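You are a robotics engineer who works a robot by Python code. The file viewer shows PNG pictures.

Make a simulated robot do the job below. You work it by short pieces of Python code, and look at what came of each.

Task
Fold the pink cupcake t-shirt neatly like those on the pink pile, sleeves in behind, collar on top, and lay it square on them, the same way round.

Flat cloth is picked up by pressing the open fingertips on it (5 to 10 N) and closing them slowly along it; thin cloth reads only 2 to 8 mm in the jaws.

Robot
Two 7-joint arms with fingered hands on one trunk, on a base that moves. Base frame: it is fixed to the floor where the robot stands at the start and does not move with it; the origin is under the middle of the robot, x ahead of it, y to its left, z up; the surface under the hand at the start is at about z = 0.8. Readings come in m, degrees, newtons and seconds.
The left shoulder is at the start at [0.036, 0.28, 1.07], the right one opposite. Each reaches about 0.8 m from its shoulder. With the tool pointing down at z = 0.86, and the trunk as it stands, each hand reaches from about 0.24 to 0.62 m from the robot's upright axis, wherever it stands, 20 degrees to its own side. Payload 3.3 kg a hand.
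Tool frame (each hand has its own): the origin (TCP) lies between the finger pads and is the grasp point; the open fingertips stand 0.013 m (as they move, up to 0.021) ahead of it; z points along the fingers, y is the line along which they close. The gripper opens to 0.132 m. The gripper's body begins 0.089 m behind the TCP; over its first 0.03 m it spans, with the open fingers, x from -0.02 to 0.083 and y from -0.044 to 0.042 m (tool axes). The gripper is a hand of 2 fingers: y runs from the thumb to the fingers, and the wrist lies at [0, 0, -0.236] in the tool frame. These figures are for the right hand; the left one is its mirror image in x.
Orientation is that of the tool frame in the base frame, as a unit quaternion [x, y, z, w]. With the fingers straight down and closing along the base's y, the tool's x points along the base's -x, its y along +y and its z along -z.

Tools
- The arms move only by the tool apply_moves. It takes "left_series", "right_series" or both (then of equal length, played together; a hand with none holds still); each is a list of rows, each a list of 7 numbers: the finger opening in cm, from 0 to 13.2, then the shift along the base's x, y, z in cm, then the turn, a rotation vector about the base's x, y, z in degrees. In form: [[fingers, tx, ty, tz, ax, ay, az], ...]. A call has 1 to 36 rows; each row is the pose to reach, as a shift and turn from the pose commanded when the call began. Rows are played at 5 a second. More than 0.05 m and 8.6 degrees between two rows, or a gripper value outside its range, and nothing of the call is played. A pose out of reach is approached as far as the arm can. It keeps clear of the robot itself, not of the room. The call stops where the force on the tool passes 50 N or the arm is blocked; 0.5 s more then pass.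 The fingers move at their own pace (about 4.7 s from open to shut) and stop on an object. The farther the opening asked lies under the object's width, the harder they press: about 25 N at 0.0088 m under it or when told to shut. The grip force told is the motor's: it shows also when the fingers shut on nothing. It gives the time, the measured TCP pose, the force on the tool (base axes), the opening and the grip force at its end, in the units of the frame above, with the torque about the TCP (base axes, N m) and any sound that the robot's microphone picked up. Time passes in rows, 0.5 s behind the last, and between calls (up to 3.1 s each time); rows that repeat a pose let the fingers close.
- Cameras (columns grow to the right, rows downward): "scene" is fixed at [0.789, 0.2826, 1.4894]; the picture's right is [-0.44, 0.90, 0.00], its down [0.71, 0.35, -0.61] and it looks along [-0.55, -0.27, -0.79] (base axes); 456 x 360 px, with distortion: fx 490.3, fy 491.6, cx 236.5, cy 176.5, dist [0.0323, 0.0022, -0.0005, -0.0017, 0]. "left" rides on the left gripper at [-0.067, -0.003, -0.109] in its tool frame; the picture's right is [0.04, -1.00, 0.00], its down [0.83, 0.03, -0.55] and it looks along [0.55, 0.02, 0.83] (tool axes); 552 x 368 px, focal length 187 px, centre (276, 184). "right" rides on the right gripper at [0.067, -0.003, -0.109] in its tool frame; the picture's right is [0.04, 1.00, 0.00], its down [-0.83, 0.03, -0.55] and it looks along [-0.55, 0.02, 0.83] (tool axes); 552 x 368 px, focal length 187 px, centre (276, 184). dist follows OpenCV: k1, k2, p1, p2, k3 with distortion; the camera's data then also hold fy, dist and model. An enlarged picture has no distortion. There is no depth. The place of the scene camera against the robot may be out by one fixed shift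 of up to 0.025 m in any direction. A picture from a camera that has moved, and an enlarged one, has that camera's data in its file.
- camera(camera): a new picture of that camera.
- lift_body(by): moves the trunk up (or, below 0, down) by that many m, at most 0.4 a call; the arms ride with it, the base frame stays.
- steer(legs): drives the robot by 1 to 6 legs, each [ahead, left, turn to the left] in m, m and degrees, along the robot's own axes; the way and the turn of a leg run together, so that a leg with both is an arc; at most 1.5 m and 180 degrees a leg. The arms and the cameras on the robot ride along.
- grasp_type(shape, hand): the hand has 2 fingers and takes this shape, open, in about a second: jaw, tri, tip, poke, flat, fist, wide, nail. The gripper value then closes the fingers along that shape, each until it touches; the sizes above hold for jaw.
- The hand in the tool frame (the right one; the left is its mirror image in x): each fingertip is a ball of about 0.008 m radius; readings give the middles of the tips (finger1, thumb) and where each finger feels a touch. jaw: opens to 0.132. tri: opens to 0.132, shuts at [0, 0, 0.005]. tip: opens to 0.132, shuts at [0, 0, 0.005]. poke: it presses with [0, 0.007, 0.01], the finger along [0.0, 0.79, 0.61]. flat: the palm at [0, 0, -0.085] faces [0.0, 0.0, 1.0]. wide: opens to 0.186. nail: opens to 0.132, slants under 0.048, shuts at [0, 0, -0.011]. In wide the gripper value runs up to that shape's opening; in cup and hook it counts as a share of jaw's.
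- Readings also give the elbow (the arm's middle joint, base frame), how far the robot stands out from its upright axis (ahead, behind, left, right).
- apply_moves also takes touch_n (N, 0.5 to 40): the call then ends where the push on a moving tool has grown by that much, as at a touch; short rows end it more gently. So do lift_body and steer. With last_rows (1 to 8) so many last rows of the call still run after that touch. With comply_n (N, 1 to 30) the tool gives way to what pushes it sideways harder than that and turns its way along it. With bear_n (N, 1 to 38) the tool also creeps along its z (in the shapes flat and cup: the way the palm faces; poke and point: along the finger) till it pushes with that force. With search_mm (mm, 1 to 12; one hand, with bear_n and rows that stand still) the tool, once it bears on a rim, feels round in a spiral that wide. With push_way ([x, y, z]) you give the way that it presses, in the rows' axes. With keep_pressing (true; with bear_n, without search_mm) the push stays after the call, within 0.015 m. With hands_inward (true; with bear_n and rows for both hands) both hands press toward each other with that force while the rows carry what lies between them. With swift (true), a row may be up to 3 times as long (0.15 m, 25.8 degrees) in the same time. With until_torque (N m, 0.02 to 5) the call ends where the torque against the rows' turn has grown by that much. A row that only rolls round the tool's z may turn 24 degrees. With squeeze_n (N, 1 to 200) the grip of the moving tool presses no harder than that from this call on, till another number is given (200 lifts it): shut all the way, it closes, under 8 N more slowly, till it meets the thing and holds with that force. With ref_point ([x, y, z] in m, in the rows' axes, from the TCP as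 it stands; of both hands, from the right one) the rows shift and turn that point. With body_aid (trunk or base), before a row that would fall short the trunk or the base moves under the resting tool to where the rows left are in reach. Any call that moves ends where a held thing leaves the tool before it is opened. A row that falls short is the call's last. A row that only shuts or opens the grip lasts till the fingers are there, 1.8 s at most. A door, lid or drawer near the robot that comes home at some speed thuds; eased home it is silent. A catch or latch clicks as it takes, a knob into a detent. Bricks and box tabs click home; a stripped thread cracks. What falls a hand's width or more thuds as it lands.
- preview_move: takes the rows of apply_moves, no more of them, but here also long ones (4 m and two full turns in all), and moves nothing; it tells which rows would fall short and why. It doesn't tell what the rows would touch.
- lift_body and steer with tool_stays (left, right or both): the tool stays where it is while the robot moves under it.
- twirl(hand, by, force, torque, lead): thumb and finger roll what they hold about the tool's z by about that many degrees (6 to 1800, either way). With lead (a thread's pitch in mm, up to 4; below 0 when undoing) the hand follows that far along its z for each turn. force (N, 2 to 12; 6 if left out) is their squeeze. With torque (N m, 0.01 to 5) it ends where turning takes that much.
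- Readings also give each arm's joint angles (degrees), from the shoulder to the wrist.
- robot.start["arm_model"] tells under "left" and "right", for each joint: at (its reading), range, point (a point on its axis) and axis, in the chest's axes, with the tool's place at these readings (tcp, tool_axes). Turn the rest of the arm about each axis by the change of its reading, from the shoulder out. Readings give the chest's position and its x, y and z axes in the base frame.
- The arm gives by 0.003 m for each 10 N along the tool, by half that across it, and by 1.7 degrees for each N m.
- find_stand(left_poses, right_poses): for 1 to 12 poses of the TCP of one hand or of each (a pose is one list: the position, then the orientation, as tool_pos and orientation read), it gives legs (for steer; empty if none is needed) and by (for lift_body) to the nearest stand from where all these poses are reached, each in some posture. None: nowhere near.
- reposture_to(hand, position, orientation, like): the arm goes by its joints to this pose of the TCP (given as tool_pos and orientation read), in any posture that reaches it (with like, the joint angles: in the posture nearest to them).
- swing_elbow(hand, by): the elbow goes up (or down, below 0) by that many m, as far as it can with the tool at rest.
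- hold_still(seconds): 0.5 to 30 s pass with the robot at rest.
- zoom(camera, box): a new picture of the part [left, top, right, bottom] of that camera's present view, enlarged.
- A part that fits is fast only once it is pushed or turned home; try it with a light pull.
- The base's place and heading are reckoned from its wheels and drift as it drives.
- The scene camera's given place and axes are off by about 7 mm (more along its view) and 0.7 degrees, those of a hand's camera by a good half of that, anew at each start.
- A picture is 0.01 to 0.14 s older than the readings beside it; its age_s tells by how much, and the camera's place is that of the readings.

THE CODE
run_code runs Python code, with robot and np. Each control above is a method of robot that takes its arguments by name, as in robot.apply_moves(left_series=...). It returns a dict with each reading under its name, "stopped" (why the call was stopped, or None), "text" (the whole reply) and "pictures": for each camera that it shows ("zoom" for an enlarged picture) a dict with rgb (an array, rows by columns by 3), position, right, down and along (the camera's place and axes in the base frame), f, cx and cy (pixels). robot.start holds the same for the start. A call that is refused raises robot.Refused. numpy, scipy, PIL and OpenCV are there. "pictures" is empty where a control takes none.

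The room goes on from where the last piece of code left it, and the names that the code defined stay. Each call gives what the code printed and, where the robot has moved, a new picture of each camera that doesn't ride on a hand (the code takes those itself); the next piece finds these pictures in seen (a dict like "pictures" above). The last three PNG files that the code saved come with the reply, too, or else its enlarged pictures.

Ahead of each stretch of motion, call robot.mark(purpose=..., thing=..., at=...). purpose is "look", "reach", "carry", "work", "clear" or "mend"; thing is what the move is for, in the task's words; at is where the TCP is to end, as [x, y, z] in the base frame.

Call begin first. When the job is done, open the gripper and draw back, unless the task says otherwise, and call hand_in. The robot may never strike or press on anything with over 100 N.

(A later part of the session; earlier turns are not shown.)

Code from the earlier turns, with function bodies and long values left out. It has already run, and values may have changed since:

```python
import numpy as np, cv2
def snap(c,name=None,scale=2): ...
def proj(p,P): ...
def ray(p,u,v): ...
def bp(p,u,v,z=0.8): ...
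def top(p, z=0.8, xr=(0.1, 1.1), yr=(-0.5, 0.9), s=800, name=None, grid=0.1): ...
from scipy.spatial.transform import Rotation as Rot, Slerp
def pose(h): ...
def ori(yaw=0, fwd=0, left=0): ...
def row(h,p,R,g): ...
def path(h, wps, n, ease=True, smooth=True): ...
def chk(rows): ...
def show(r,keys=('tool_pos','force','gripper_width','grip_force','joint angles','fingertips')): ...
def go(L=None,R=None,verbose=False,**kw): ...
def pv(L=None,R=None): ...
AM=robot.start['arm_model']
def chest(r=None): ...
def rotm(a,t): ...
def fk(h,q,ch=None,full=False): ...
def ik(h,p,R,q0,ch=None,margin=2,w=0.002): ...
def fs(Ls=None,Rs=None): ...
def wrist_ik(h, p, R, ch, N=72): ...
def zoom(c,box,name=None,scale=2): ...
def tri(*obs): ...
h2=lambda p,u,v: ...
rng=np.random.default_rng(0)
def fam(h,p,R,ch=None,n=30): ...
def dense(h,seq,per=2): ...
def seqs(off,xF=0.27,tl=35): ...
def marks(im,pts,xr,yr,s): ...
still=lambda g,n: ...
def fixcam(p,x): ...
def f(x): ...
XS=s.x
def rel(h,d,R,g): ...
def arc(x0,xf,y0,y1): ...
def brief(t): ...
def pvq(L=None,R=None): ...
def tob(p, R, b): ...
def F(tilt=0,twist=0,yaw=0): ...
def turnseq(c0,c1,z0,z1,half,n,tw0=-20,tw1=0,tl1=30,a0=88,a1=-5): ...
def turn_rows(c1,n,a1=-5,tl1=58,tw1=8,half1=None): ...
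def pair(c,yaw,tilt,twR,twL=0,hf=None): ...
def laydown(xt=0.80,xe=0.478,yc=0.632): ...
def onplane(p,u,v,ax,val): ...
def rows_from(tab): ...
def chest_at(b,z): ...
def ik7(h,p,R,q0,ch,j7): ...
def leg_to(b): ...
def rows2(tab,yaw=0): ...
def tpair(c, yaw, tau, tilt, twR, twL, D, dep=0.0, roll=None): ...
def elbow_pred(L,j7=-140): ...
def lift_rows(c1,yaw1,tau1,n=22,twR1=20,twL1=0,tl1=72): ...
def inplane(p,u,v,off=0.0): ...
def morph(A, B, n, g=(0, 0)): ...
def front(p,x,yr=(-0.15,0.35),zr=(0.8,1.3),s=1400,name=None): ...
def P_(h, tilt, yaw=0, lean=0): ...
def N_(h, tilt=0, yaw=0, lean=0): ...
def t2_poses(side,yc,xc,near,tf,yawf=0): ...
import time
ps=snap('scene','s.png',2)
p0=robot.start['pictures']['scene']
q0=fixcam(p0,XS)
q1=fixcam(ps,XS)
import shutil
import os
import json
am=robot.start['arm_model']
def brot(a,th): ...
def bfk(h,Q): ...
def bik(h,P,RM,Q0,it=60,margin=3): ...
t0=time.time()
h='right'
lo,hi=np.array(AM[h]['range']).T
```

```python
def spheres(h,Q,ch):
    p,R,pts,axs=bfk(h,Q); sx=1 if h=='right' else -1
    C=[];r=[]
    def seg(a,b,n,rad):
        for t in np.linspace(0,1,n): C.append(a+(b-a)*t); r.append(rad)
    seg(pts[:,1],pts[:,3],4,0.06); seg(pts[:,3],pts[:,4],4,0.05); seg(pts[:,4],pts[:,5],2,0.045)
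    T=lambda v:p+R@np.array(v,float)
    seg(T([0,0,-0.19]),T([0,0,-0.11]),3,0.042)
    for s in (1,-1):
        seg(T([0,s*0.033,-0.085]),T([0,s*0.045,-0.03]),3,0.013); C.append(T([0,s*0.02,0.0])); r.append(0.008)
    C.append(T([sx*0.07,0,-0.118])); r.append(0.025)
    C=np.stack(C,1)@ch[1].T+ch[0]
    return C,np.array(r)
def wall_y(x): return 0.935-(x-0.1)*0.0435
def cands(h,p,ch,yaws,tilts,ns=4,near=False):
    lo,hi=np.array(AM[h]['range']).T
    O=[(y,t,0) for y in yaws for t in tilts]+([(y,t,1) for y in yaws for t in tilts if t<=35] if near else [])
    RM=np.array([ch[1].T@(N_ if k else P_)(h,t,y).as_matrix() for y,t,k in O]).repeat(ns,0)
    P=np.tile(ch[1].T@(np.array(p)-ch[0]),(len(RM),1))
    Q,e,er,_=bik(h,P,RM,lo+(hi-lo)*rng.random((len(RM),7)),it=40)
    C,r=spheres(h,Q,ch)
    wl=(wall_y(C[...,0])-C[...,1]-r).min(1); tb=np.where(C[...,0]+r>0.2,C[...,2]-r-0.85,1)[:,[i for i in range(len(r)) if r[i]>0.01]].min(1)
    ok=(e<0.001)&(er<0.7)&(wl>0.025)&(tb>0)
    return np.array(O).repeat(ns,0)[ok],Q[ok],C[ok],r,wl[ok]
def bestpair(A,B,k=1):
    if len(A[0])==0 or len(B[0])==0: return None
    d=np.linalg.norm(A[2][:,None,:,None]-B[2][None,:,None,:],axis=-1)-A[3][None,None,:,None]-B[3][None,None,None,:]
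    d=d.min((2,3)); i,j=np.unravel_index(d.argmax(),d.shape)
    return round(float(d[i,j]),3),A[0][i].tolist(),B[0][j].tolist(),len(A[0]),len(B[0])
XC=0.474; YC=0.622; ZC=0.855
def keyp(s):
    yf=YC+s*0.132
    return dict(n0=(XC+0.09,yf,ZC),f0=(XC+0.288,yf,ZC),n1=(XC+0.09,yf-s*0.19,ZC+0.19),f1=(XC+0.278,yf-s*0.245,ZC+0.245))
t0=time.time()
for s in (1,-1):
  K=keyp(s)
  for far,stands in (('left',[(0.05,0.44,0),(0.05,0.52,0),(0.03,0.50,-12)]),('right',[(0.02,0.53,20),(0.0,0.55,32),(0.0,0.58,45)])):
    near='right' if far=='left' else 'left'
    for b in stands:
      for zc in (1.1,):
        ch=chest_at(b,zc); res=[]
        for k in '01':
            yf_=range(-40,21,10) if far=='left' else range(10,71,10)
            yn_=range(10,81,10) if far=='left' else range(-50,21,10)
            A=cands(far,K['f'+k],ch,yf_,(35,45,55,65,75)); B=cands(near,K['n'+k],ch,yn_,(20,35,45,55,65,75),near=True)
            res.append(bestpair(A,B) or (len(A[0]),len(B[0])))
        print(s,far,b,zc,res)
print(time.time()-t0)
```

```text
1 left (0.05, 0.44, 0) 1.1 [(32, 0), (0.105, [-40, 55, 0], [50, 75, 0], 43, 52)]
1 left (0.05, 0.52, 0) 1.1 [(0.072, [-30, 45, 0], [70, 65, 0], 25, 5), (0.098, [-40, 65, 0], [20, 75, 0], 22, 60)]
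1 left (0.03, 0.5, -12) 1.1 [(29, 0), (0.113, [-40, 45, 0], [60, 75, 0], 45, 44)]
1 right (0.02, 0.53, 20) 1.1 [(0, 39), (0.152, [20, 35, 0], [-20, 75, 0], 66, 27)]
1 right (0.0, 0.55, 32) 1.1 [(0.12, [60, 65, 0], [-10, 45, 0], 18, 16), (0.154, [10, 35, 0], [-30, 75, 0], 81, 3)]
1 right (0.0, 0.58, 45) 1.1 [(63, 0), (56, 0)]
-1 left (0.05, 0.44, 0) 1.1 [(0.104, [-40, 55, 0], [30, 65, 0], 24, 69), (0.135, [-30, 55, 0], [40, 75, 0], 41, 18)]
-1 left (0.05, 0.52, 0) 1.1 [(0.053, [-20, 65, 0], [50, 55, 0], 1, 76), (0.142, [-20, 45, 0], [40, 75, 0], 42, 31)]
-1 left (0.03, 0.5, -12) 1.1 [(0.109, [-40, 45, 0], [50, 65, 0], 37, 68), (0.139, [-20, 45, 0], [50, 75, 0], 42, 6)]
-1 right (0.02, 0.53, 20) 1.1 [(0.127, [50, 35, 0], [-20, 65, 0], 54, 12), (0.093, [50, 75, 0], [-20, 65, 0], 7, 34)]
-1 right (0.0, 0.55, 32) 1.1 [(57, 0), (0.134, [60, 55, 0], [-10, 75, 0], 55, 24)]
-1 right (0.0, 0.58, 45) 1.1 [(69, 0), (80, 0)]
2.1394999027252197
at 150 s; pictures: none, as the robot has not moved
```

```python
def keyp(s,ex=0.0):
    yf=YC+s*0.132
    return dict(n0=(XC+0.08+ex,yf+ex*0.5,ZC),f0=(XC+0.285+ex,yf,ZC),n1=(XC+0.08+ex,yf-s*0.19,ZC+0.19),f1=(XC+0.275+ex,yf-s*0.245,ZC+0.245))
t0=time.time()
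for s,far,stands in ((1,'left',[(0.05,0.49,0),(0.05,0.49,6),(0.045,0.49,12),(0.05,0.52,0),(0.05,0.52,6),(0.04,0.52,12)]),
                     (-1,'left',[(0.05,0.40,0),(0.05,0.44,0),(0.05,0.47,0),(0.05,0.44,6),(0.045,0.44,-6),(0.045,0.49,-6)]),
                     (1,'right',[(0.015,0.52,28),(0.01,0.52,34),(0.015,0.55,28)]),
                     (-1,'right',[(0.03,0.52,20),(0.02,0.52,26),(0.03,0.50,20)])):
    K=keyp(s,0.008); near='right' if far=='left' else 'left'
    for b in stands:
      for zc in (1.05,1.12):
        ch=chest_at(b,zc); res=[]
        for k in '01':
            yf_=range(-40,21,10) if far=='left' else range(10,71,10)
            yn_=range(10,81,10) if far=='left' else range(-50,21,10)
            A=cands(far,K['f'+k],ch,yf_,(35,45,55,62,70)); B=cands(near,K['n'+k],ch,yn_,(20,35,45,55,62,70),near=True)
            res.append(bestpair(A,B) or (len(A[0]),len(B[0])))
        print(s,far,b,zc,res)
print(time.time()-t0)
```

```text
1 left (0.05, 0.49, 0) 1.05 [(0.095, [-30, 45, 0], [60, 70, 0], 36, 2), (0.098, [-40, 62, 0], [50, 70, 0], 17, 34)]
1 left (0.05, 0.49, 0) 1.12 [(24, 0), (0.103, [-40, 62, 0], [40, 70, 0], 33, 53)]
1 left (0.05, 0.49, 6) 1.05 [(0.065, [-10, 45, 0], [80, 70, 0], 30, 25), (0.069, [-30, 70, 0], [50, 70, 0], 4, 48)]
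1 left (0.05, 0.49, 6) 1.12 [(0.072, [-20, 55, 0], [60, 70, 0], 34, 17), (0.089, [-40, 70, 0], [40, 70, 0], 11, 68)]
1 left (0.045, 0.49, 12) 1.05 [(0.045, [-10, 62, 0], [60, 70, 0], 12, 33), (0, 54)]
1 left (0.045, 0.49, 12) 1.12 [(0, 42), (0, 60)]
1 left (0.05, 0.52, 0) 1.05 [(0.086, [-30, 45, 0], [70, 70, 0], 22, 19), (0.089, [-40, 70, 0], [40, 70, 0], 15, 53)]
1 left (0.05, 0.52, 0) 1.12 [(0.1, [-30, 45, 0], [50, 70, 0], 31, 8), (0.1, [-40, 62, 0], [40, 70, 0], 15, 72)]
1 left (0.05, 0.52, 6) 1.05 [(0.068, [-20, 55, 0], [70, 70, 0], 19, 27), (0, 52)]
1 left (0.05, 0.52, 6) 1.12 [(0.068, [-20, 55, 0], [70, 70, 0], 27, 35), (0.062, [-30, 70, 0], [70, 70, 0], 4, 58)]
1 left (0.04, 0.52, 12) 1.05 [(0.027, [-10, 70, 0], [50, 70, 0], 7, 45), (0, 49)]
1 left (0.04, 0.52, 12) 1.12 [(0, 48), (0, 56)]
-1 left (0.05, 0.4, 0) 1.05 [(0.105, [-30, 45, 0], [40, 70, 0], 41, 58), (36, 0)]
-1 left (0.05, 0.4, 0) 1.12 [(0.098, [-40, 62, 0], [40, 35, 1], 44, 79), (47, 0)]
-1 left (0.05, 0.44, 0) 1.05 [(0.108, [-40, 55, 0], [30, 70, 0], 31, 54), (0.133, [-30, 62, 0], [50, 70, 0], 32, 11)]
-1 left (0.05, 0.44, 0) 1.12 [(0.091, [-40, 70, 0], [40, 45, 0], 26, 85), (0.137, [-30, 55, 0], [50, 70, 0], 43, 19)]
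-1 left (0.05, 0.47, 0) 1.05 [(0.098, [-40, 62, 0], [40, 55, 0], 35, 62), (0.136, [-30, 62, 0], [40, 70, 0], 41, 19)]
-1 left (0.05, 0.47, 0) 1.12 [(0.08, [-30, 62, 0], [40, 55, 0], 14, 90), (0.136, [-30, 45, 0], [60, 70, 0], 33, 29)]
-1 left (0.05, 0.44, 6) 1.05 [(0.066, [-30, 70, 0], [50, 55, 0], 13, 55), (0.12, [-20, 62, 0], [50, 70, 0], 29, 24)]
-1 left (0.05, 0.44, 6) 1.12 [(0, 86), (0.136, [-30, 62, 0], [40, 70, 0], 31, 25)]
-1 left (0.045, 0.44, -6) 1.05 [(0.119, [-40, 45, 0], [30, 70, 0], 42, 56), (40, 0)]
-1 left (0.045, 0.44, -6) 1.12 [(0.118, [-40, 45, 0], [30, 70, 0], 48, 71), (58, 0)]
-1 left (0.045, 0.49, -6) 1.05 [(0.108, [-40, 55, 0], [30, 62, 0], 40, 44), (0.143, [-20, 45, 0], [50, 70, 0], 39, 7)]
-1 left (0.045, 0.49, -6) 1.12 [(0.108, [-40, 55, 0], [30, 62, 0], 32, 76), (0.145, [-20, 45, 0], [50, 70, 0], 45, 23)]
1 right (0.015, 0.52, 28) 1.05 [(0.115, [50, 70, 0], [-30, 35, 1], 10, 26), (0.156, [20, 35, 0], [-30, 70, 0], 78, 15)]
1 right (0.015, 0.52, 28) 1.12 [(0, 48), (0.159, [20, 35, 0], [-10, 70, 0], 74, 21)]
1 right (0.01, 0.52, 34) 1.05 [(0.13, [60, 62, 0], [-10, 45, 0], 32, 15), (0.159, [20, 35, 0], [-20, 70, 0], 83, 2)]
1 right (0.01, 0.52, 34) 1.12 [(0.119, [50, 62, 0], [-20, 62, 0], 25, 32), (0.159, [20, 35, 0], [-20, 70, 0], 93, 7)]
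1 right (0.015, 0.55, 28) 1.05 [(0.127, [60, 70, 0], [-10, 35, 1], 32, 24), (0.155, [10, 35, 0], [-40, 70, 0], 67, 9)]
1 right (0.015, 0.55, 28) 1.12 [(0.112, [50, 70, 0], [-40, 35, 0], 12, 43), (0.159, [20, 35, 0], [-20, 70, 0], 83, 14)]
-1 right (0.03, 0.52, 20) 1.05 [(0.135, [40, 35, 0], [-20, 70, 0], 52, 21), (0.077, [40, 70, 0], [-20, 70, 0], 4, 33)]
-1 right (0.03, 0.52, 20) 1.12 [(0.135, [40, 35, 0], [-10, 70, 0], 57, 28), (0.1, [50, 70, 0], [-20, 70, 0], 8, 29)]
-1 right (0.02, 0.52, 26) 1.05 [(0.132, [40, 35, 0], [-30, 62, 0], 75, 9), (0.108, [50, 70, 0], [-20, 62, 0], 10, 22)]
-1 right (0.02, 0.52, 26) 1.12 [(0.135, [40, 35, 0], [-20, 70, 0], 68, 11), (0.122, [60, 70, 0], [-10, 62, 0], 23, 21)]
-1 right (0.03, 0.5, 20) 1.05 [(0.135, [60, 45, 0], [0, 70, 0], 56, 28), (0, 35)]
-1 right (0.03, 0.5, 20) 1.12 [(0.137, [50, 35, 0], [-10, 70, 0], 59, 34), (0, 48)]
6.524536848068237
at 150 s; pictures: none, as the robot has not moved
```

```python
src=r'''
import numpy as np, scipy.sparse as sp
from scipy.spatial import cKDTree
from PIL import Image, ImageDraw
import cv2
HALF=[(0,-0.345),(0.25,-0.345),(0.25,0.075),(0.305,0.06),(0.38,0.20),(0.205,0.305),(0.085,0.35),(0.06,0.33),(0,0.32)]
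class Cloth:
    def __init__(s,h=0.0208,c=0.02,mu=0.6,mug=0.6,kd=100,th=0.005):
        poly=np.array(HALF+[(-a,b) for a,b in HALF[-2:0:-1]],np.float32)
        idx={};U=[];T=[]
        def vid(i,j):
            if (i,j) not in idx: idx[i,j]=len(U); U.append((i*h,j*h))
            return idx[i,j]
        for i in range(-20,20):
            for j in range(-18,18):
                q=[(i,j),(i+1,j),(i+1,j+1),(i,j+1)]
                for t in ([(0,1,2),(0,2,3)] if (i+j)%2 else [(0,1,3),(1,2,3)]):
                    cc=np.mean([q[k] for k in t],0)*h
                    if cv2.pointPolygonTest(poly,(float(cc[0]),float(cc[1])),False)>0: T.append([vid(*q[k]) for k in t])
        s.U=U=np.array(U); s.T=T=np.array(T); s.N=N=len(U); s.h=h
        ed={}
        for t in T:
            for k in range(3): ed.setdefault(tuple(sorted((t[k],t[(k+1)%3]))),[]).append(t[(k+2)%3])
        E=np.array(list(ed)); s.L=np.linalg.norm(U[E[:,0]]-U[E[:,1]],axis=1); s.k=np.where(s.L>1.2*h,kd,250.)
        s.D=sp.csr_matrix((np.tile([1.,-1],len(E)),(np.arange(len(E)).repeat(2),E.ravel())),shape=(len(E),N)); s.DT=s.D.T.tocsr()
        rho=0.36; s.m=rho*h*h; B=rho*9.81*c**3
        def cot(a,b): return a@b/abs(a[0]*b[1]-a[1]*b[0])
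        r=[];cidx=[];v=[];n=0
        for (a,b),o in ed.items():
            if len(o)<2: continue
            x0,x1,x2,x3=U[a],U[b],U[o[0]],U[o[1]]; e0=x1-x0
            c1,c2,c3,c4=cot(e0,x2-x0),cot(e0,x3-x0),cot(-e0,x2-x1),cot(-e0,x3-x1)
            r+=[n]*4;cidx+=[a,b,o[0],o[1]];v+=[c3+c4,c1+c2,-c1-c3,-c2-c4];n+=1
        K=sp.csr_matrix((v,(r,cidx)),shape=(n,N)); s.KB=(K.T@K*(B/(h*h))).tocsr()
        s.VT=sp.csr_matrix((np.ones(T.size),(T.ravel(),np.arange(len(T)).repeat(3))),shape=(N,len(T)))
        s.mu=mu;s.mug=mug;s.th=th; s.V=np.zeros((N,3)); s.ft=np.zeros((2*N,3)); s.fg=np.zeros((N,2)); s.pins={}; s.cand=None; s.rail=None
    def contacts(s,wide):
        X=s.X;T=s.T;A,B,C=X[T[:,0]],X[T[:,1]],X[T[:,2]]
        if wide:
            M=cKDTree(X).sparse_distance_matrix(cKDTree((A+B+C)/3),0.0205,output_type='ndarray'); i,t=M['i'],M['j']
            ok=(T[t]!=i[:,None]).all(1)&(np.linalg.norm(s.U[i]-s.U[T].mean(1)[t],axis=1)>0.022); s.cand=(i[ok],t[ok])
        i,t=s.cand; a=A[t];ab=B[t]-a;ac=C[t]-a;ap=X[i]-a
        dot=lambda p,q:np.einsum('ij,ij->i',p,q)
        d00,d01,d11,d20,d21=dot(ab,ab),dot(ab,ac),dot(ac,ac),dot(ap,ab),dot(ap,ac); dp=dot(ap,ap)
        den=d00*d11-d01**2+1e-16; v=(d11*d20-d01*d21)/den; w=(d00*d21-d01*d20)/den
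        ins=(v>=0)&(w>=0)&(v+w<=1); e3=np.clip((d21-d20-d01+d00)/(d00+d11-2*d01),0,1); z=np.zeros_like(v)
        VV=np.stack([v,np.clip(d20/d00,0,1),z,1-e3]); WW=np.stack([w,z,np.clip(d21/d11,0,1),e3])
        D2=dp-2*VV*d20-2*WW*d21+VV**2*d00+2*VV*WW*d01+WW**2*d11; D2[0][~ins]=9
        k=D2.argmin(0); ar=np.arange(len(v)); v=VV[k,ar];w=WW[k,ar]; d=np.sqrt(np.maximum(D2[k,ar],1e-12))
        ok=d<s.th+0.003; i,t,v,w,d=i[ok],t[ok],v[ok],w[ok],d[ok]
        n=(ap[ok]-v[:,None]*ab[ok]-w[:,None]*ac[ok])/d[:,None]
        vn=s.VT@np.cross(B-A,C-A); key=2*i+(dot(n,vn[i])>0)
        o=np.lexsort((d,key)); f=o[np.r_[True,np.diff(key[o])!=0]] if len(o) else o
        i,t,v,w,n,key=i[f],t[f],v[f],w[f],n[f],key[f]; m=len(i)
        s.C=sp.csr_matrix((np.stack([np.ones(m),v+w-1,-v,-w],1).ravel(),np.c_[i,T[t]].ravel(),np.arange(m+1)*4),shape=(m,s.N)); s.CT=s.C.T; s.n=n
        ft=s.ft[key]; s.ft[:]=0; s.key=key; s.f=ft-dot(ft,n)[:,None]*n
    def run(s,dur,traj=None,damp=2.0,dt=5e-4):
        ns=int(dur/dt); dot=lambda p,q:np.einsum('ij,ij->i',p,q); X=s.X;V=s.V; kc=35.;kt=12.
        for it in range(ns):
            if it%12==0:
                if it: s.ft[s.key]=s.f
                s.contacts(it%24==0)
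                if traj is not None:
                    tg=traj(min(1,(it+12)/ns))
                    for k,p in tg.items():
                        ids,off=s.pins[k][:2]
                        if isinstance(p,tuple): p,R=p; off=off@R.T
                        s.pins[k][2]=(p+off-X[ids])/(12*dt)
                else:
                    for k in s.pins: s.pins[k][2]=0
            Y=X+V*1.2e-4
            e=s.D@Y; l=np.sqrt(dot(e,e)); Fo=s.DT@(e*(s.k*(s.L/l-1))[:,None])-s.KB@(X+V*0.004)
            rv=s.C@V; vn=dot(rv,s.n); g=s.th-dot(s.C@X,s.n); fn=np.maximum(kc*g-0.02*vn,0)*(g>0)
            vt=rv-vn[:,None]*s.n; f=s.f-kt*dt*vt; lim=s.mu*fn; f*=np.minimum(1,lim/(np.sqrt(dot(f,f))+1e-12))[:,None]; s.f=f
            f2=f-0.01*vt; f2*=np.minimum(1,lim/(np.sqrt(dot(f2,f2))+1e-12))[:,None]
            Fo+=s.CT@(f2+fn[:,None]*s.n)
            g=s.th/2-X[:,2]; fn=np.maximum(60*g-0.06*V[:,2],0)*(g>0); lim=s.mug*fn
            f=s.fg-20*dt*V[:,:2]; f*=np.minimum(1,lim/(np.hypot(f[:,0],f[:,1])+1e-12))[:,None]; s.fg=f
            f2=f-0.03*V[:,:2]; f2*=np.minimum(1,lim/(np.hypot(f2[:,0],f2[:,1])+1e-12))[:,None]
            Fo[:,:2]+=f2; Fo[:,2]+=fn-9.81*s.m
            V+=Fo*(dt/s.m); V*=1-damp*dt
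            for k in s.pins: V[s.pins[k][0]]=s.pins[k][2]
            X+=V*dt
        s.ft[s.key]=s.f
    def pin(s,k,ids):
        ids=np.atleast_1d(ids); c=s.X[ids].mean(0); s.pins[k]=[ids,s.X[ids]-c,0]; return c
    def near(s,u,v): return int(np.linalg.norm(s.U-[u,v],axis=1).argmin())
    def move(s,wps,dur,damp=2.0):
        # wps: {pin:[p1,p2..]} equal times
        P={k:np.array([s.X[s.pins[k][0]].mean(0)]+list(w)) for k,w in wps.items()}
        def tr(t):
            t=0.5-0.5*np.cos(np.pi*t)
            return {k:np.array([np.interp(t,np.linspace(0,1,len(p)),p[:,i]) for i in range(3)]) for k,p in P.items()}
        s.run(dur,tr,damp)
    def widths(s):
        o=[]
        for v in (0.02,0.10,0.19,0.29,-0.12,-0.31):
            m=np.abs(s.U[:,1]-v)<s.h*0.6; o.append((round(s.X[m,1].min(),3),round(s.X[m,1].max(),3)))
        return ' '.join('%.3f'%(b-a) for a,b in o)+' | y %.3f %.3f x %.3f %.3f zmax %.3f'%(s.X[:,1].min(),s.X[:,1].max(),s.X[:,0].min(),s.X[:,0].max(),s.X[:,2].max())
    def img(s,view='top',sc=700,size=(340,330),hide=False):
        X=s.X;T=s.T;u=s.U[T].mean(1)
        if view=='top': a,b,d=size[0]/2-X[:,1]*sc,size[1]-40-X[:,0]*sc,X[:,2]
        elif view=='far': a,b,d=size[0]/2+X[:,1]*sc,size[1]-20-X[:,2]*sc,X[:,0]
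        elif view=='near': a,b,d=size[0]/2-X[:,1]*sc,size[1]-20-X[:,2]*sc,-X[:,0]
        else: a,b,d=size[0]-50-X[:,0]*sc,size[1]-20-X[:,2]*sc,X[:,1]
        n=np.cross(X[T[:,1]]-X[T[:,0]],X[T[:,2]]-X[T[:,0]]); n/=np.linalg.norm(n,axis=1)[:,None]; sh=0.5+0.5*np.abs(n@np.array([0.45,0.4,0.8]))
        col=np.where((np.abs(u[:,0])<0.143)[:,None],np.where((u[:,1]>0)[:,None],[240,150,190],[190,190,190]),np.where((u[:,0]>0)[:,None],np.where((u[:,1]>0)[:,None],[240,80,60],[240,190,90]),np.where((u[:,1]>0)[:,None],[70,110,240],[90,210,200])))
        im=Image.new('RGB',size,'white'); dr=ImageDraw.Draw(im)
        for t in np.argsort(d[T].mean(1)):
            if hide and abs(u[t,0])<0.143 and u[t,1]>0: continue
            dr.polygon([(a[i],b[i]) for i in T[t]],fill=tuple(int(x) for x in col[t]*sh[t]))
        if view=='top': dr.rectangle([size[0]/2-0.139*sc,size[1]-40-0.33*sc,size[0]/2+0.139*sc,size[1]-40],outline='black')
        return im
def sheet(ims,name,cols=4):
    w,h=ims[0].size; o=Image.new('RGB',(w*cols,h*((len(ims)+cols-1)//cols)),'white')
    for i,m in enumerate(ims): o.paste(m,(i%cols*w,i//cols*h))
    o.save(name)
def strip(c):
    u,v=c.U.T; X=np.c_[v,u,np.full(c.N,0.019)]
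    for sg,z1 in ((1,0.0035),(-1,0.011)):
        r=(0.019-z1)/2; u0=0.141-np.pi*r/2; a=sg*u-u0; m=a>0; th=np.clip(a/r,0,np.pi)
        X[m,1]=(sg*(u0+r*np.sin(th)-np.maximum(a-np.pi*r,0)))[m]; X[m,2]=(z1+r+r*np.cos(th))[m]
    c.X=X
'''
open('mycloth.py','w').write(src)
import importlib, mycloth, copy; importlib.reload(mycloth)
from mycloth import Cloth, sheet, strip
c=Cloth(); strip(c); print(c.N)
t0=time.time(); c.run(0.6,damp=15); print(time.time()-t0, c.widths())
C_strip=copy.deepcopy(c)
ims=[c.img('top',hide=True),c.img('far')]
a=c.pin('L',c.near(0.125,0)); b=c.pin('R',c.near(-0.125,0))
c.move({'L':[a+[0.12,0,0.15],a+[0.3,0,0.39]],'R':[b+[0.12,0,0.15],b+[0.3,0,0.39]]},2.5); c.run(1.0,damp=4); print(time.time()-t0,c.widths())
ims+=[c.img('near'),c.img('side')]
c.move({'L':[a+[0.34,0,0.34],a+[0.17,0,0.18],a+[0,0,0.02]],'R':[b+[0.34,0,0.34],b+[0.17,0,0.18],b+[0,0,0.02]]},3); c.pins={}; c.run(0.6,damp=6); print(time.time()-t0,c.widths())
ims+=[c.img('top'),c.img('top',hide=True),c.img('far'),c.img('side')]
sheet(ims,'a.png'); C_pack=copy.deepcopy(c)
```

```text
915
0.547274112701416 0.279 0.278 0.278 0.278 0.280 0.281 | y -0.143 0.138 x -0.354 0.353 zmax 0.019
3.247406005859375 0.268 0.284 0.310 0.336 0.283 0.321 | y -0.162 0.178 x 0.238 0.352 zmax 0.408
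6.087019443511963 0.259 0.296 0.324 0.339 0.305 0.323 | y -0.186 0.176 x 0.002 0.341 zmax 0.075
at 150 s; pictures: a.png
```

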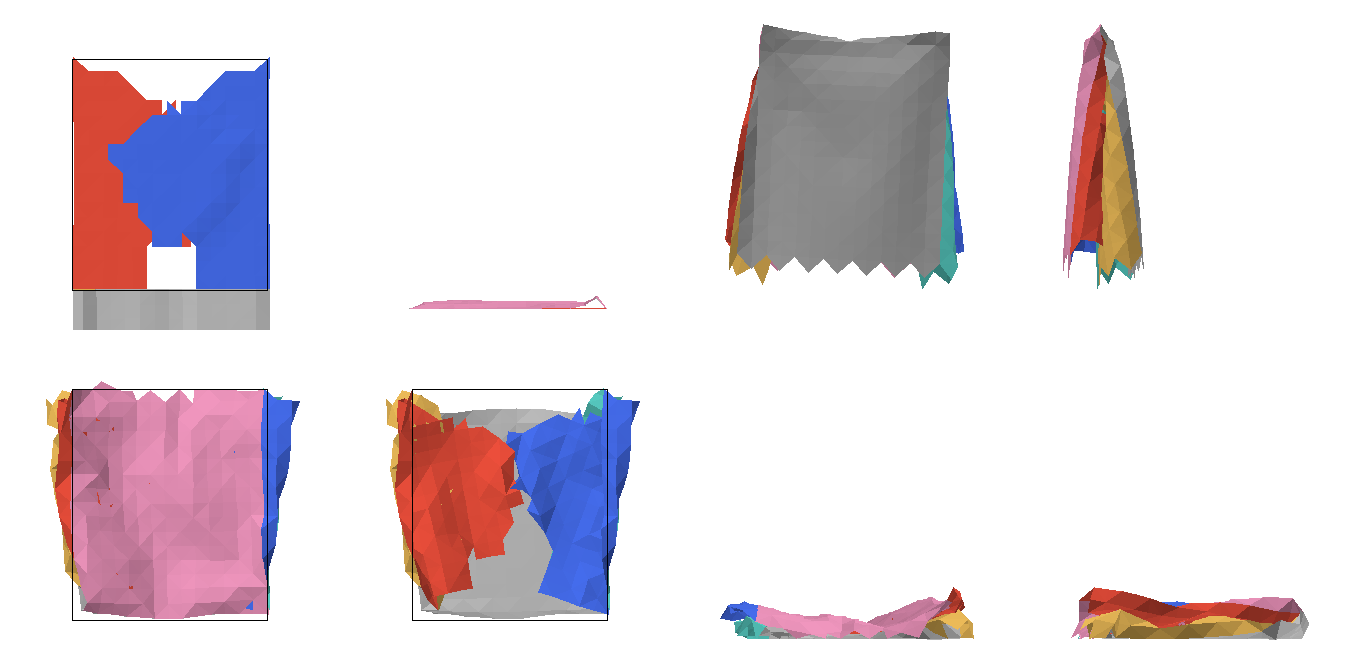

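```python
def mkpack(**kw):
    c=Cloth(**kw); strip(c); c.run(0.5,damp=15); cs=copy.deepcopy(c)
    a=c.pin('L',c.near(0.125,0)); b=c.pin('R',c.near(-0.125,0))
    c.move({'L':[a+[0.12,0,0.15],a+[0.3,0,0.39]],'R':[b+[0.12,0,0.15],b+[0.3,0,0.39]]},2.5); c.run(1.0,damp=4)
    c.move({'L':[a+[0.34,0,0.34],a+[0.17,0,0.18],a+[0,0,0.02]],'R':[b+[0.34,0,0.34],b+[0.17,0,0.18],b+[0,0,0.02]]},3); c.pins={}; c.run(0.8,damp=6)
    return c
ims=[];PK={}
for nm,kw in dict(a=dict(kd=20,c=0.016),b=dict(kd=4,c=0.016),c=dict(kd=20,c=0.012),d=dict(kd=1.5,c=0.014)).items():
    c=mkpack(**kw); PK[nm]=c
    print(nm,kw,c.widths(),'vrms',np.sqrt((c.V**2).sum(1).mean()).round(4),np.linalg.norm(c.V,axis=1).max().round(3))
    ims+=[c.img('top'),c.img('top',hide=True),c.img('far'),c.img('side')]
sheet(ims,'a.png')
```

```text
a {'kd': 20, 'c': 0.016} 0.258 0.293 0.313 0.344 0.317 0.352 | y -0.219 0.219 x 0.008 0.337 zmax 0.071 vrms 0.0055 0.108
b {'kd': 4, 'c': 0.016} 0.257 0.315 0.370 0.413 0.352 0.358 | y -0.224 0.215 x 0.006 0.334 zmax 0.053 vrms 0.0191 0.363
c {'kd': 20, 'c': 0.012} 0.274 0.291 0.305 0.344 0.356 0.322 | y -0.176 0.234 x 0.002 0.339 zmax 0.059 vrms 0.0258 0.504
d {'kd': 1.5, 'c': 0.014} 0.244 0.307 0.348 0.373 0.336 0.351 | y -0.195 0.218 x 0.009 0.346 zmax 0.047 vrms 0.0084 0.12
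at 150 s; pictures: a.png
```

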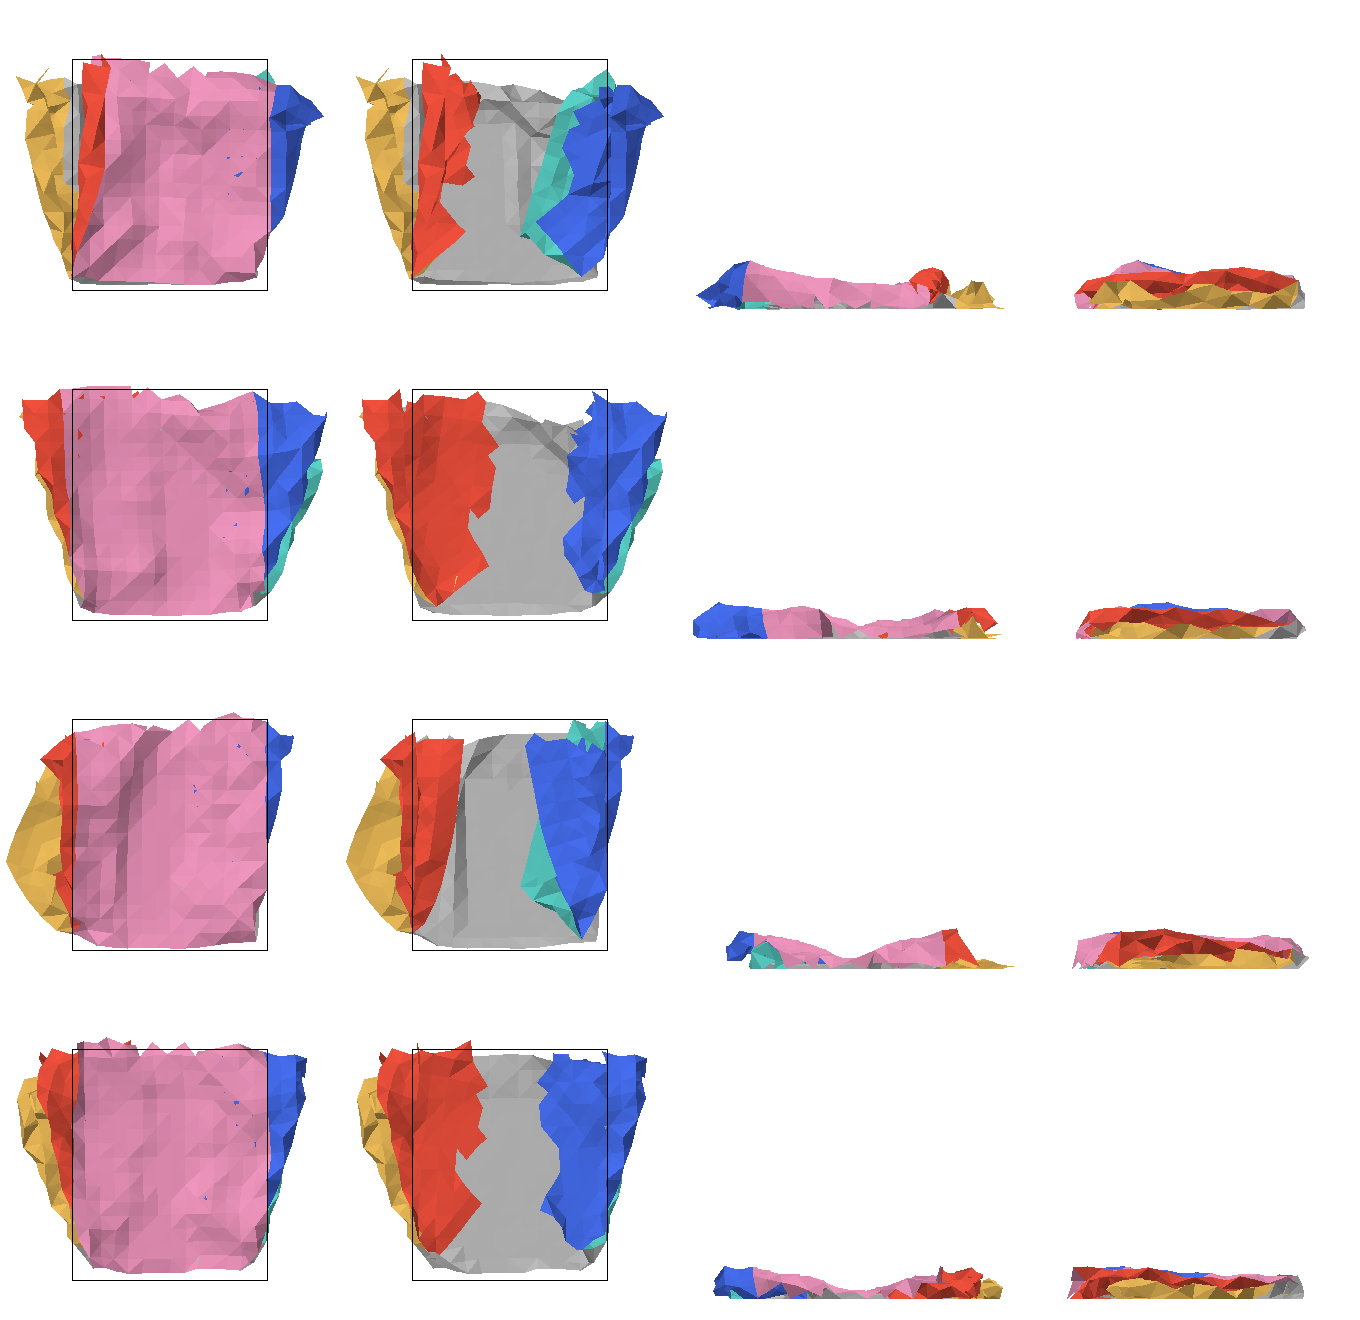

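```python
src=open('mycloth.py').read()
src=src.replace("def __init__(s,h=0.0208,c=0.02,mu=0.6,mug=0.6,kd=100,th=0.005):","def __init__(s,h=0.0208,c=0.02,mu=0.6,mug=0.6,kd=100,th=0.005,cs=1.0):\n        s.cs=cs")
src=src.replace("Fo=s.DT@(e*(s.k*(s.L/l-1))[:,None])","Fo=s.DT@(e*(s.k*(s.L/l-1)*np.where(l<s.L,s.cs,1))[:,None])")
src=src.replace("return ' '.join('%.3f'%(b-a) for a,b in o)+' | y","tp=s.U[:,1]>0.03; hm=s.U[:,1]<-0.03\n        return ' '.join('%.3f'%(b-a) for a,b in o)+' | top %.3f %.3f hem %.3f %.3f'%(s.X[tp,1].min(),s.X[tp,1].max(),s.X[hm,1].min(),s.X[hm,1].max())+' | y")
open('mycloth.py','w').write(src); importlib.reload(mycloth)
from mycloth import Cloth, sheet, strip
ims=[];PK={}
for nm,kw in dict(a=dict(kd=150,c=0.02,cs=0.05),b=dict(kd=150,c=0.025,cs=0.03),c=dict(kd=150,c=0.017,cs=0.15),d=dict(kd=150,c=0.021,cs=0.012)).items():
    c=mkpack(**kw); PK[nm]=c
    print(nm,kw,c.widths(),'vrms',np.sqrt((c.V**2).sum(1).mean()).round(4),np.linalg.norm(c.V,axis=1).max().round(3))
    ims+=[c.img('top'),c.img('top',hide=True),c.img('far'),c.img('side')]
sheet(ims,'a.png')
```

```text
Traceback (most recent call last):
  File "code83", line 5, in <module>
    open('mycloth.py','w').write(src); importlib.reload(mycloth)
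                                       ~~~~~~~~~~~~~~~~^^^^^^^^^
ImportError: module mycloth not in sys.modules
at 150 s; pictures: none, as the robot has not moved
```

```python
CL={}
exec(open('mycloth.py').read(),CL)
Cloth,sheet,strip=CL['Cloth'],CL['sheet'],CL['strip']
ims=[];PK={}
for nm,kw in dict(a=dict(kd=150,c=0.02,cs=0.05),b=dict(kd=150,c=0.025,cs=0.03),c=dict(kd=150,c=0.017,cs=0.15),d=dict(kd=150,c=0.021,cs=0.012)).items():
    c=mkpack(**kw); PK[nm]=c
    print(nm,kw,c.widths(),'vrms',np.sqrt((c.V**2).sum(1).mean()).round(4),np.linalg.norm(c.V,axis=1).max().round(3))
    ims+=[c.img('top'),c.img('top',hide=True),c.img('far'),c.img('side')]
sheet(ims,'a.png')
```

```text
a {'kd': 150, 'c': 0.02, 'cs': 0.05} 0.276 0.345 0.400 0.409 0.288 0.352 | top -0.252 0.202 hem -0.168 0.223 | y -0.252 0.223 x 0.004 0.346 zmax 0.047 vrms 0.0108 0.13
b {'kd': 150, 'c': 0.025, 'cs': 0.03} 0.280 0.327 0.385 0.424 0.375 0.450 | top -0.238 0.206 hem -0.232 0.226 | y -0.238 0.226 x 0.002 0.333 zmax 0.046 vrms 0.0007 0.019
c {'kd': 150, 'c': 0.017, 'cs': 0.15} 0.299 0.342 0.309 0.300 0.356 0.388 | top -0.195 0.193 hem -0.180 0.228 | y -0.195 0.228 x 0.003 0.359 zmax 0.055 vrms 0.0113 0.185
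d {'kd': 150, 'c': 0.021, 'cs': 0.012} 0.240 0.278 0.312 0.350 0.289 0.381 | top -0.174 0.180 hem -0.182 0.200 | y -0.182 0.200 x 0.006 0.334 zmax 0.042 vrms 0.0035 0.061
at 150 s; pictures: a.png
```

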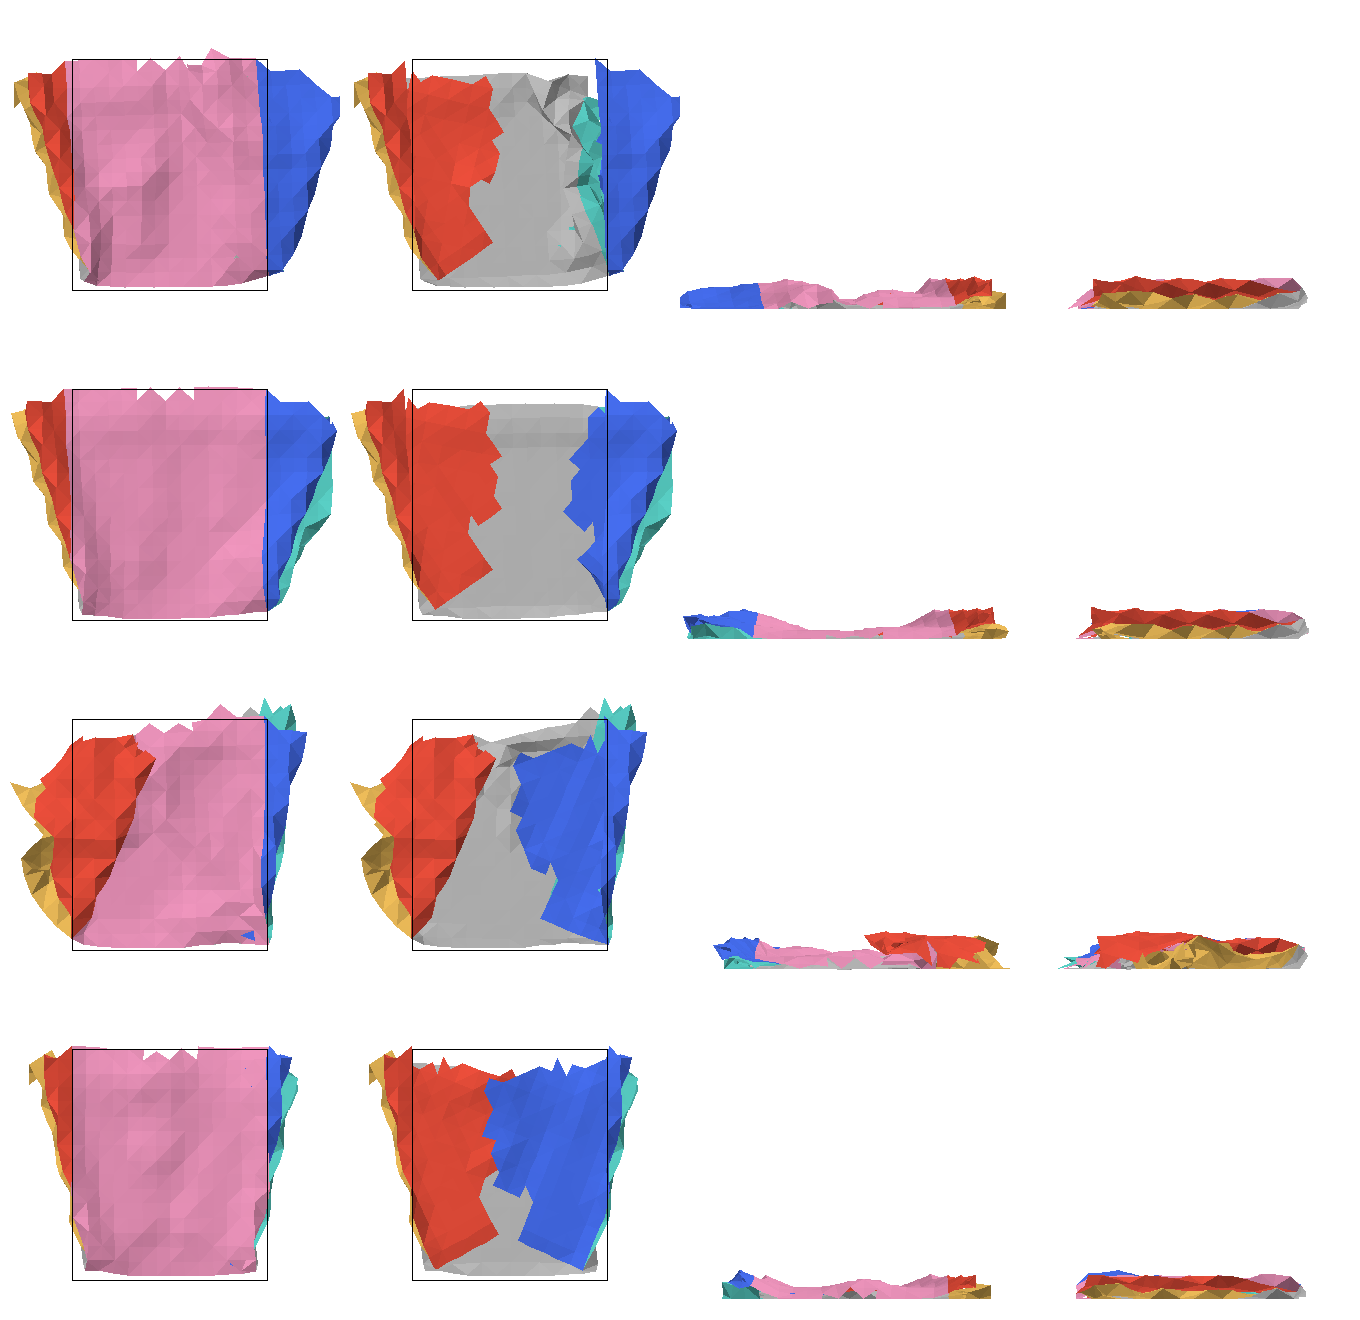

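```python
def strip2(c,ft=0.0,fh=0.0):
    u,v=c.U.T; X=np.c_[v,u,np.full(c.N,0.019)]
    for sg,z1 in ((1,0.0035),(-1,0.011)):
        r=(0.019-z1)/2; fl=np.where(v>0,ft*v/0.33,-fh*v/0.33); sl=np.where(v>0,ft/0.33,-fh/0.33)
        u0=0.141+fl-np.pi*r/2; a=sg*u-u0; m=a>0; th=np.clip(a/r,0,np.pi); ex=np.maximum(a-np.pi*r,0)
        X[m,1]=(sg*(u0+r*np.sin(th)-ex))[m]; X[m,2]=(z1+r+r*np.cos(th))[m]; X[m,0]+=(2*sl*ex*np.clip(np.abs(v)/0.08,0,1))[m]
    c.X=X
def pinball(c,k,p,r=0.016,axes=(0,1)):
    d=np.linalg.norm((c.X-p)[:,axes],axis=1); return c.pin(k,np.where(d<r)[0])
def mkpack2(ft,fh,uin=0.075,**kw):
    c=Cloth(**kw); strip2(c,ft,fh); c.run(0.5,damp=15)
    a=pinball(c,'L',[0,uin,0],0.0135); b=pinball(c,'R',[0,-uin,0],0.0135)
    c.move({'L':[a+[0.12,0,0.15],a+[0.3,0,0.39]],'R':[b+[0.12,0,0.15],b+[0.3,0,0.39]]},2.5); c.run(1.0,damp=4)
    c.move({'L':[a+[0.34,0,0.34],a+[0.17,0,0.18],a+[0,0,0.02]],'R':[b+[0.34,0,0.34],b+[0.17,0,0.18],b+[0,0,0.02]]},3); c.pins={}; c.run(0.8,damp=6)
    return c
MA=dict(kd=150,c=0.021,cs=0.02); MB=dict(kd=100,c=0.018,cs=0.3)
ims=[]
for nm,ar,kw in (('A0',(0,0,0.062),MA),('B0',(0,0,0.062),MB),('A1',(0.035,0.008,0.062),MA),('B1',(0.035,0.008,0.062),MB)):
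    c=mkpack2(*ar,**kw); PK[nm]=c
    print(nm,c.widths())
    ims+=[c.img('top'),c.img('top',hide=True),c.img('far'),c.img('side')]
sheet(ims,'a.png')
```

```text
A0 0.278 0.285 0.290 0.299 0.278 0.253 | top -0.145 0.155 hem -0.142 0.137 | y -0.145 0.155 x -0.001 0.339 zmax 0.037
B0 0.264 0.286 0.284 0.279 0.278 0.219 | top -0.143 0.146 hem -0.142 0.137 | y -0.143 0.146 x -0.003 0.336 zmax 0.053
A1 0.284 0.285 0.310 0.326 0.278 0.258 | top -0.156 0.172 hem -0.145 0.138 | y -0.156 0.172 x 0.001 0.345 zmax 0.033
B1 0.278 0.283 0.294 0.311 0.283 0.270 | top -0.151 0.166 hem -0.150 0.153 | y -0.151 0.166 x 0.006 0.330 zmax 0.066
at 150 s; pictures: a.png
```

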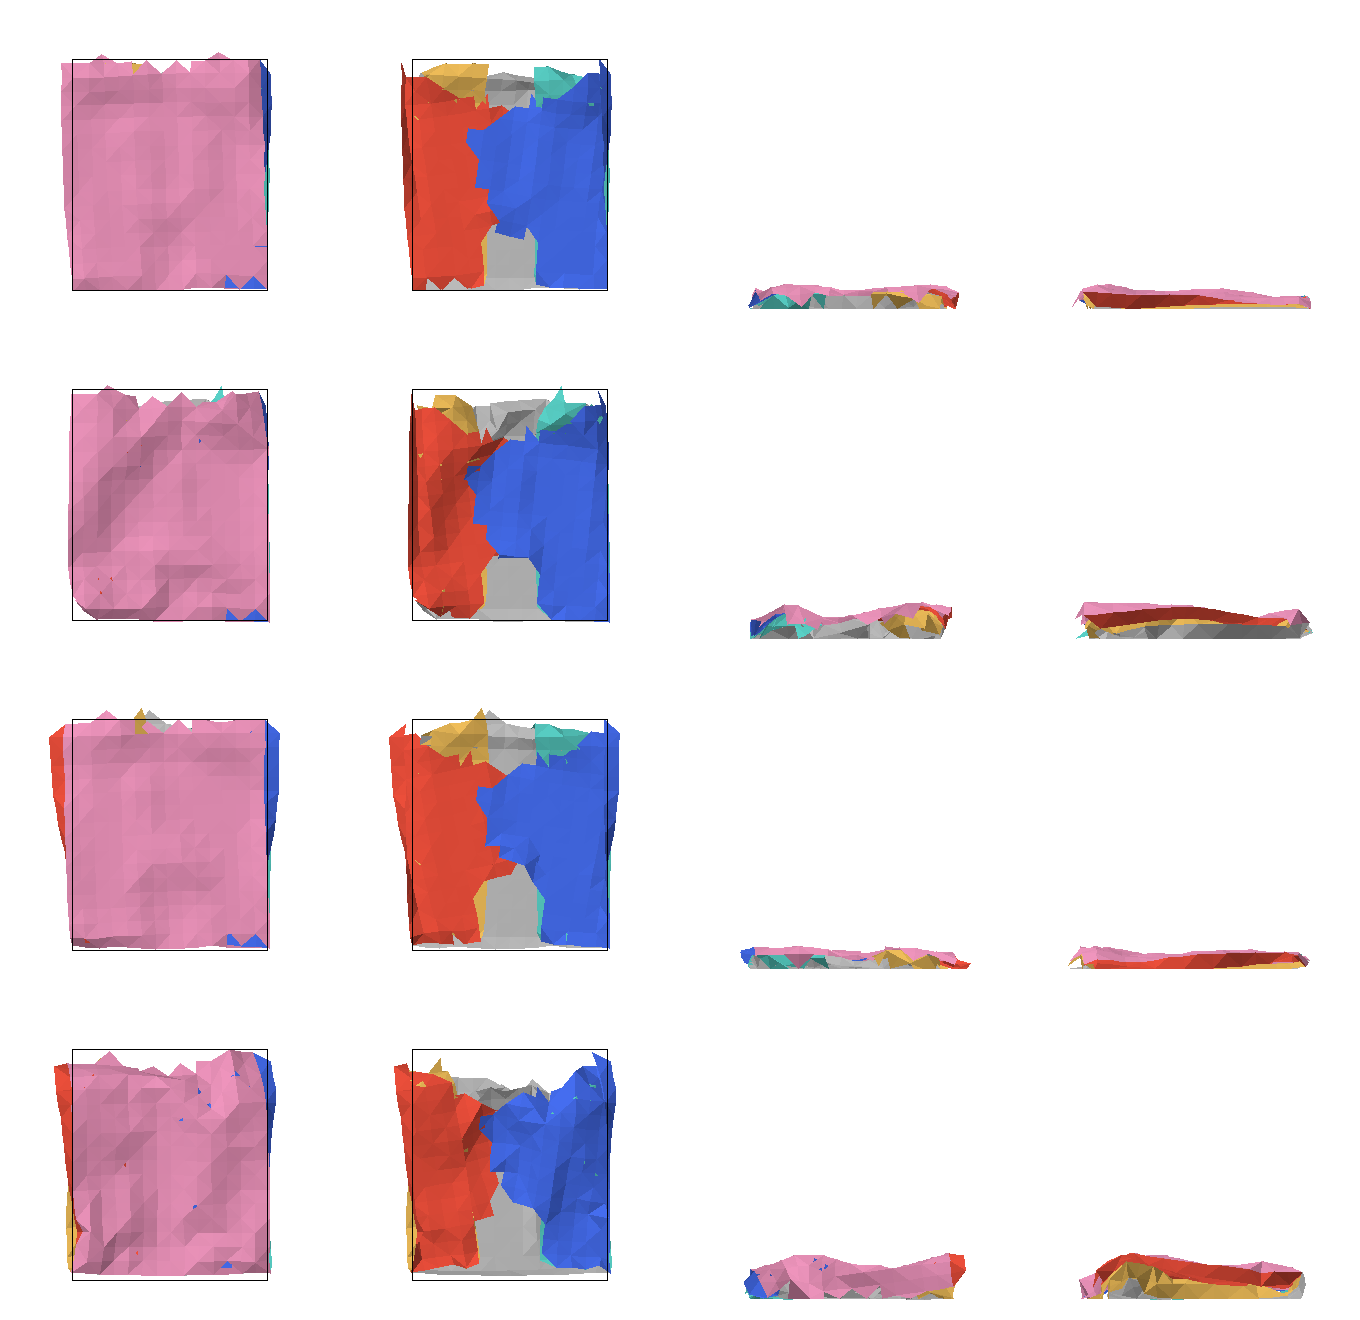

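```python
def mkpack3(ft,fh,uin,sag,**kw):
    c=Cloth(**kw); strip2(c,ft,fh); c.run(0.5,damp=15)
    a=pinball(c,'L',[0,uin,0],0.0135); b=pinball(c,'R',[0,-uin,0],0.0135)
    c.move({'L':[a+[0.12,0,0.15],a+[0.3,0,0.39]],'R':[b+[0.12,0,0.15],b+[0.3,0,0.39]]},2.5); c.run(0.5,damp=4)
    if sag:
        c.pins={}; a2=c.pin('L',c.near(0.125,0)); b2=c.pin('R',c.near(-0.125,0)); c.run(sag,damp=25)
        a=a*[1,0,1]+[0,a2[1],0]; b=b*[1,0,1]+[0,b2[1],0]
    c.move({'L':[a+[0.34,0,0.34],a+[0.17,0,0.18],a+[0,0,0.02]],'R':[b+[0.34,0,0.34],b+[0.17,0,0.18],b+[0,0,0.02]]},3); c.pins={}; c.run(0.8,damp=6)
    return c
MC=dict(kd=150,c=0.019,cs=0.06)
ims=[]
for nm,ar,kw in (('A2',(0.035,0.0,0.104,0),MA),('A3',(0.02,0.0,0.104,0.5),MA),('C2',(0.04,0.0,0.104,0),MC),('C3',(0.02,0.0,0.104,0.5),MC)):
    c=mkpack3(*ar,**kw); PK[nm]=c
    print(nm,c.widths())
    ims+=[c.img('top'),c.img('top',hide=True),c.img('far'),c.img('side')]
sheet(ims,'a.png')
```

```text
A2 0.279 0.313 0.347 0.383 0.300 0.325 | top -0.198 0.201 hem -0.165 0.165 | y -0.198 0.201 x -0.003 0.339 zmax 0.043
A3 0.279 0.312 0.350 0.398 0.307 0.348 | top -0.203 0.203 hem -0.184 0.173 | y -0.203 0.203 x 0.006 0.336 zmax 0.040
C2 0.280 0.303 0.325 0.357 0.307 0.334 | top -0.175 0.188 hem -0.163 0.173 | y -0.175 0.188 x 0.001 0.350 zmax 0.048
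C3 0.278 0.305 0.323 0.364 0.314 0.362 | top -0.179 0.185 hem -0.185 0.183 | y -0.185 0.185 x 0.006 0.338 zmax 0.050
at 150 s; pictures: a.png
```

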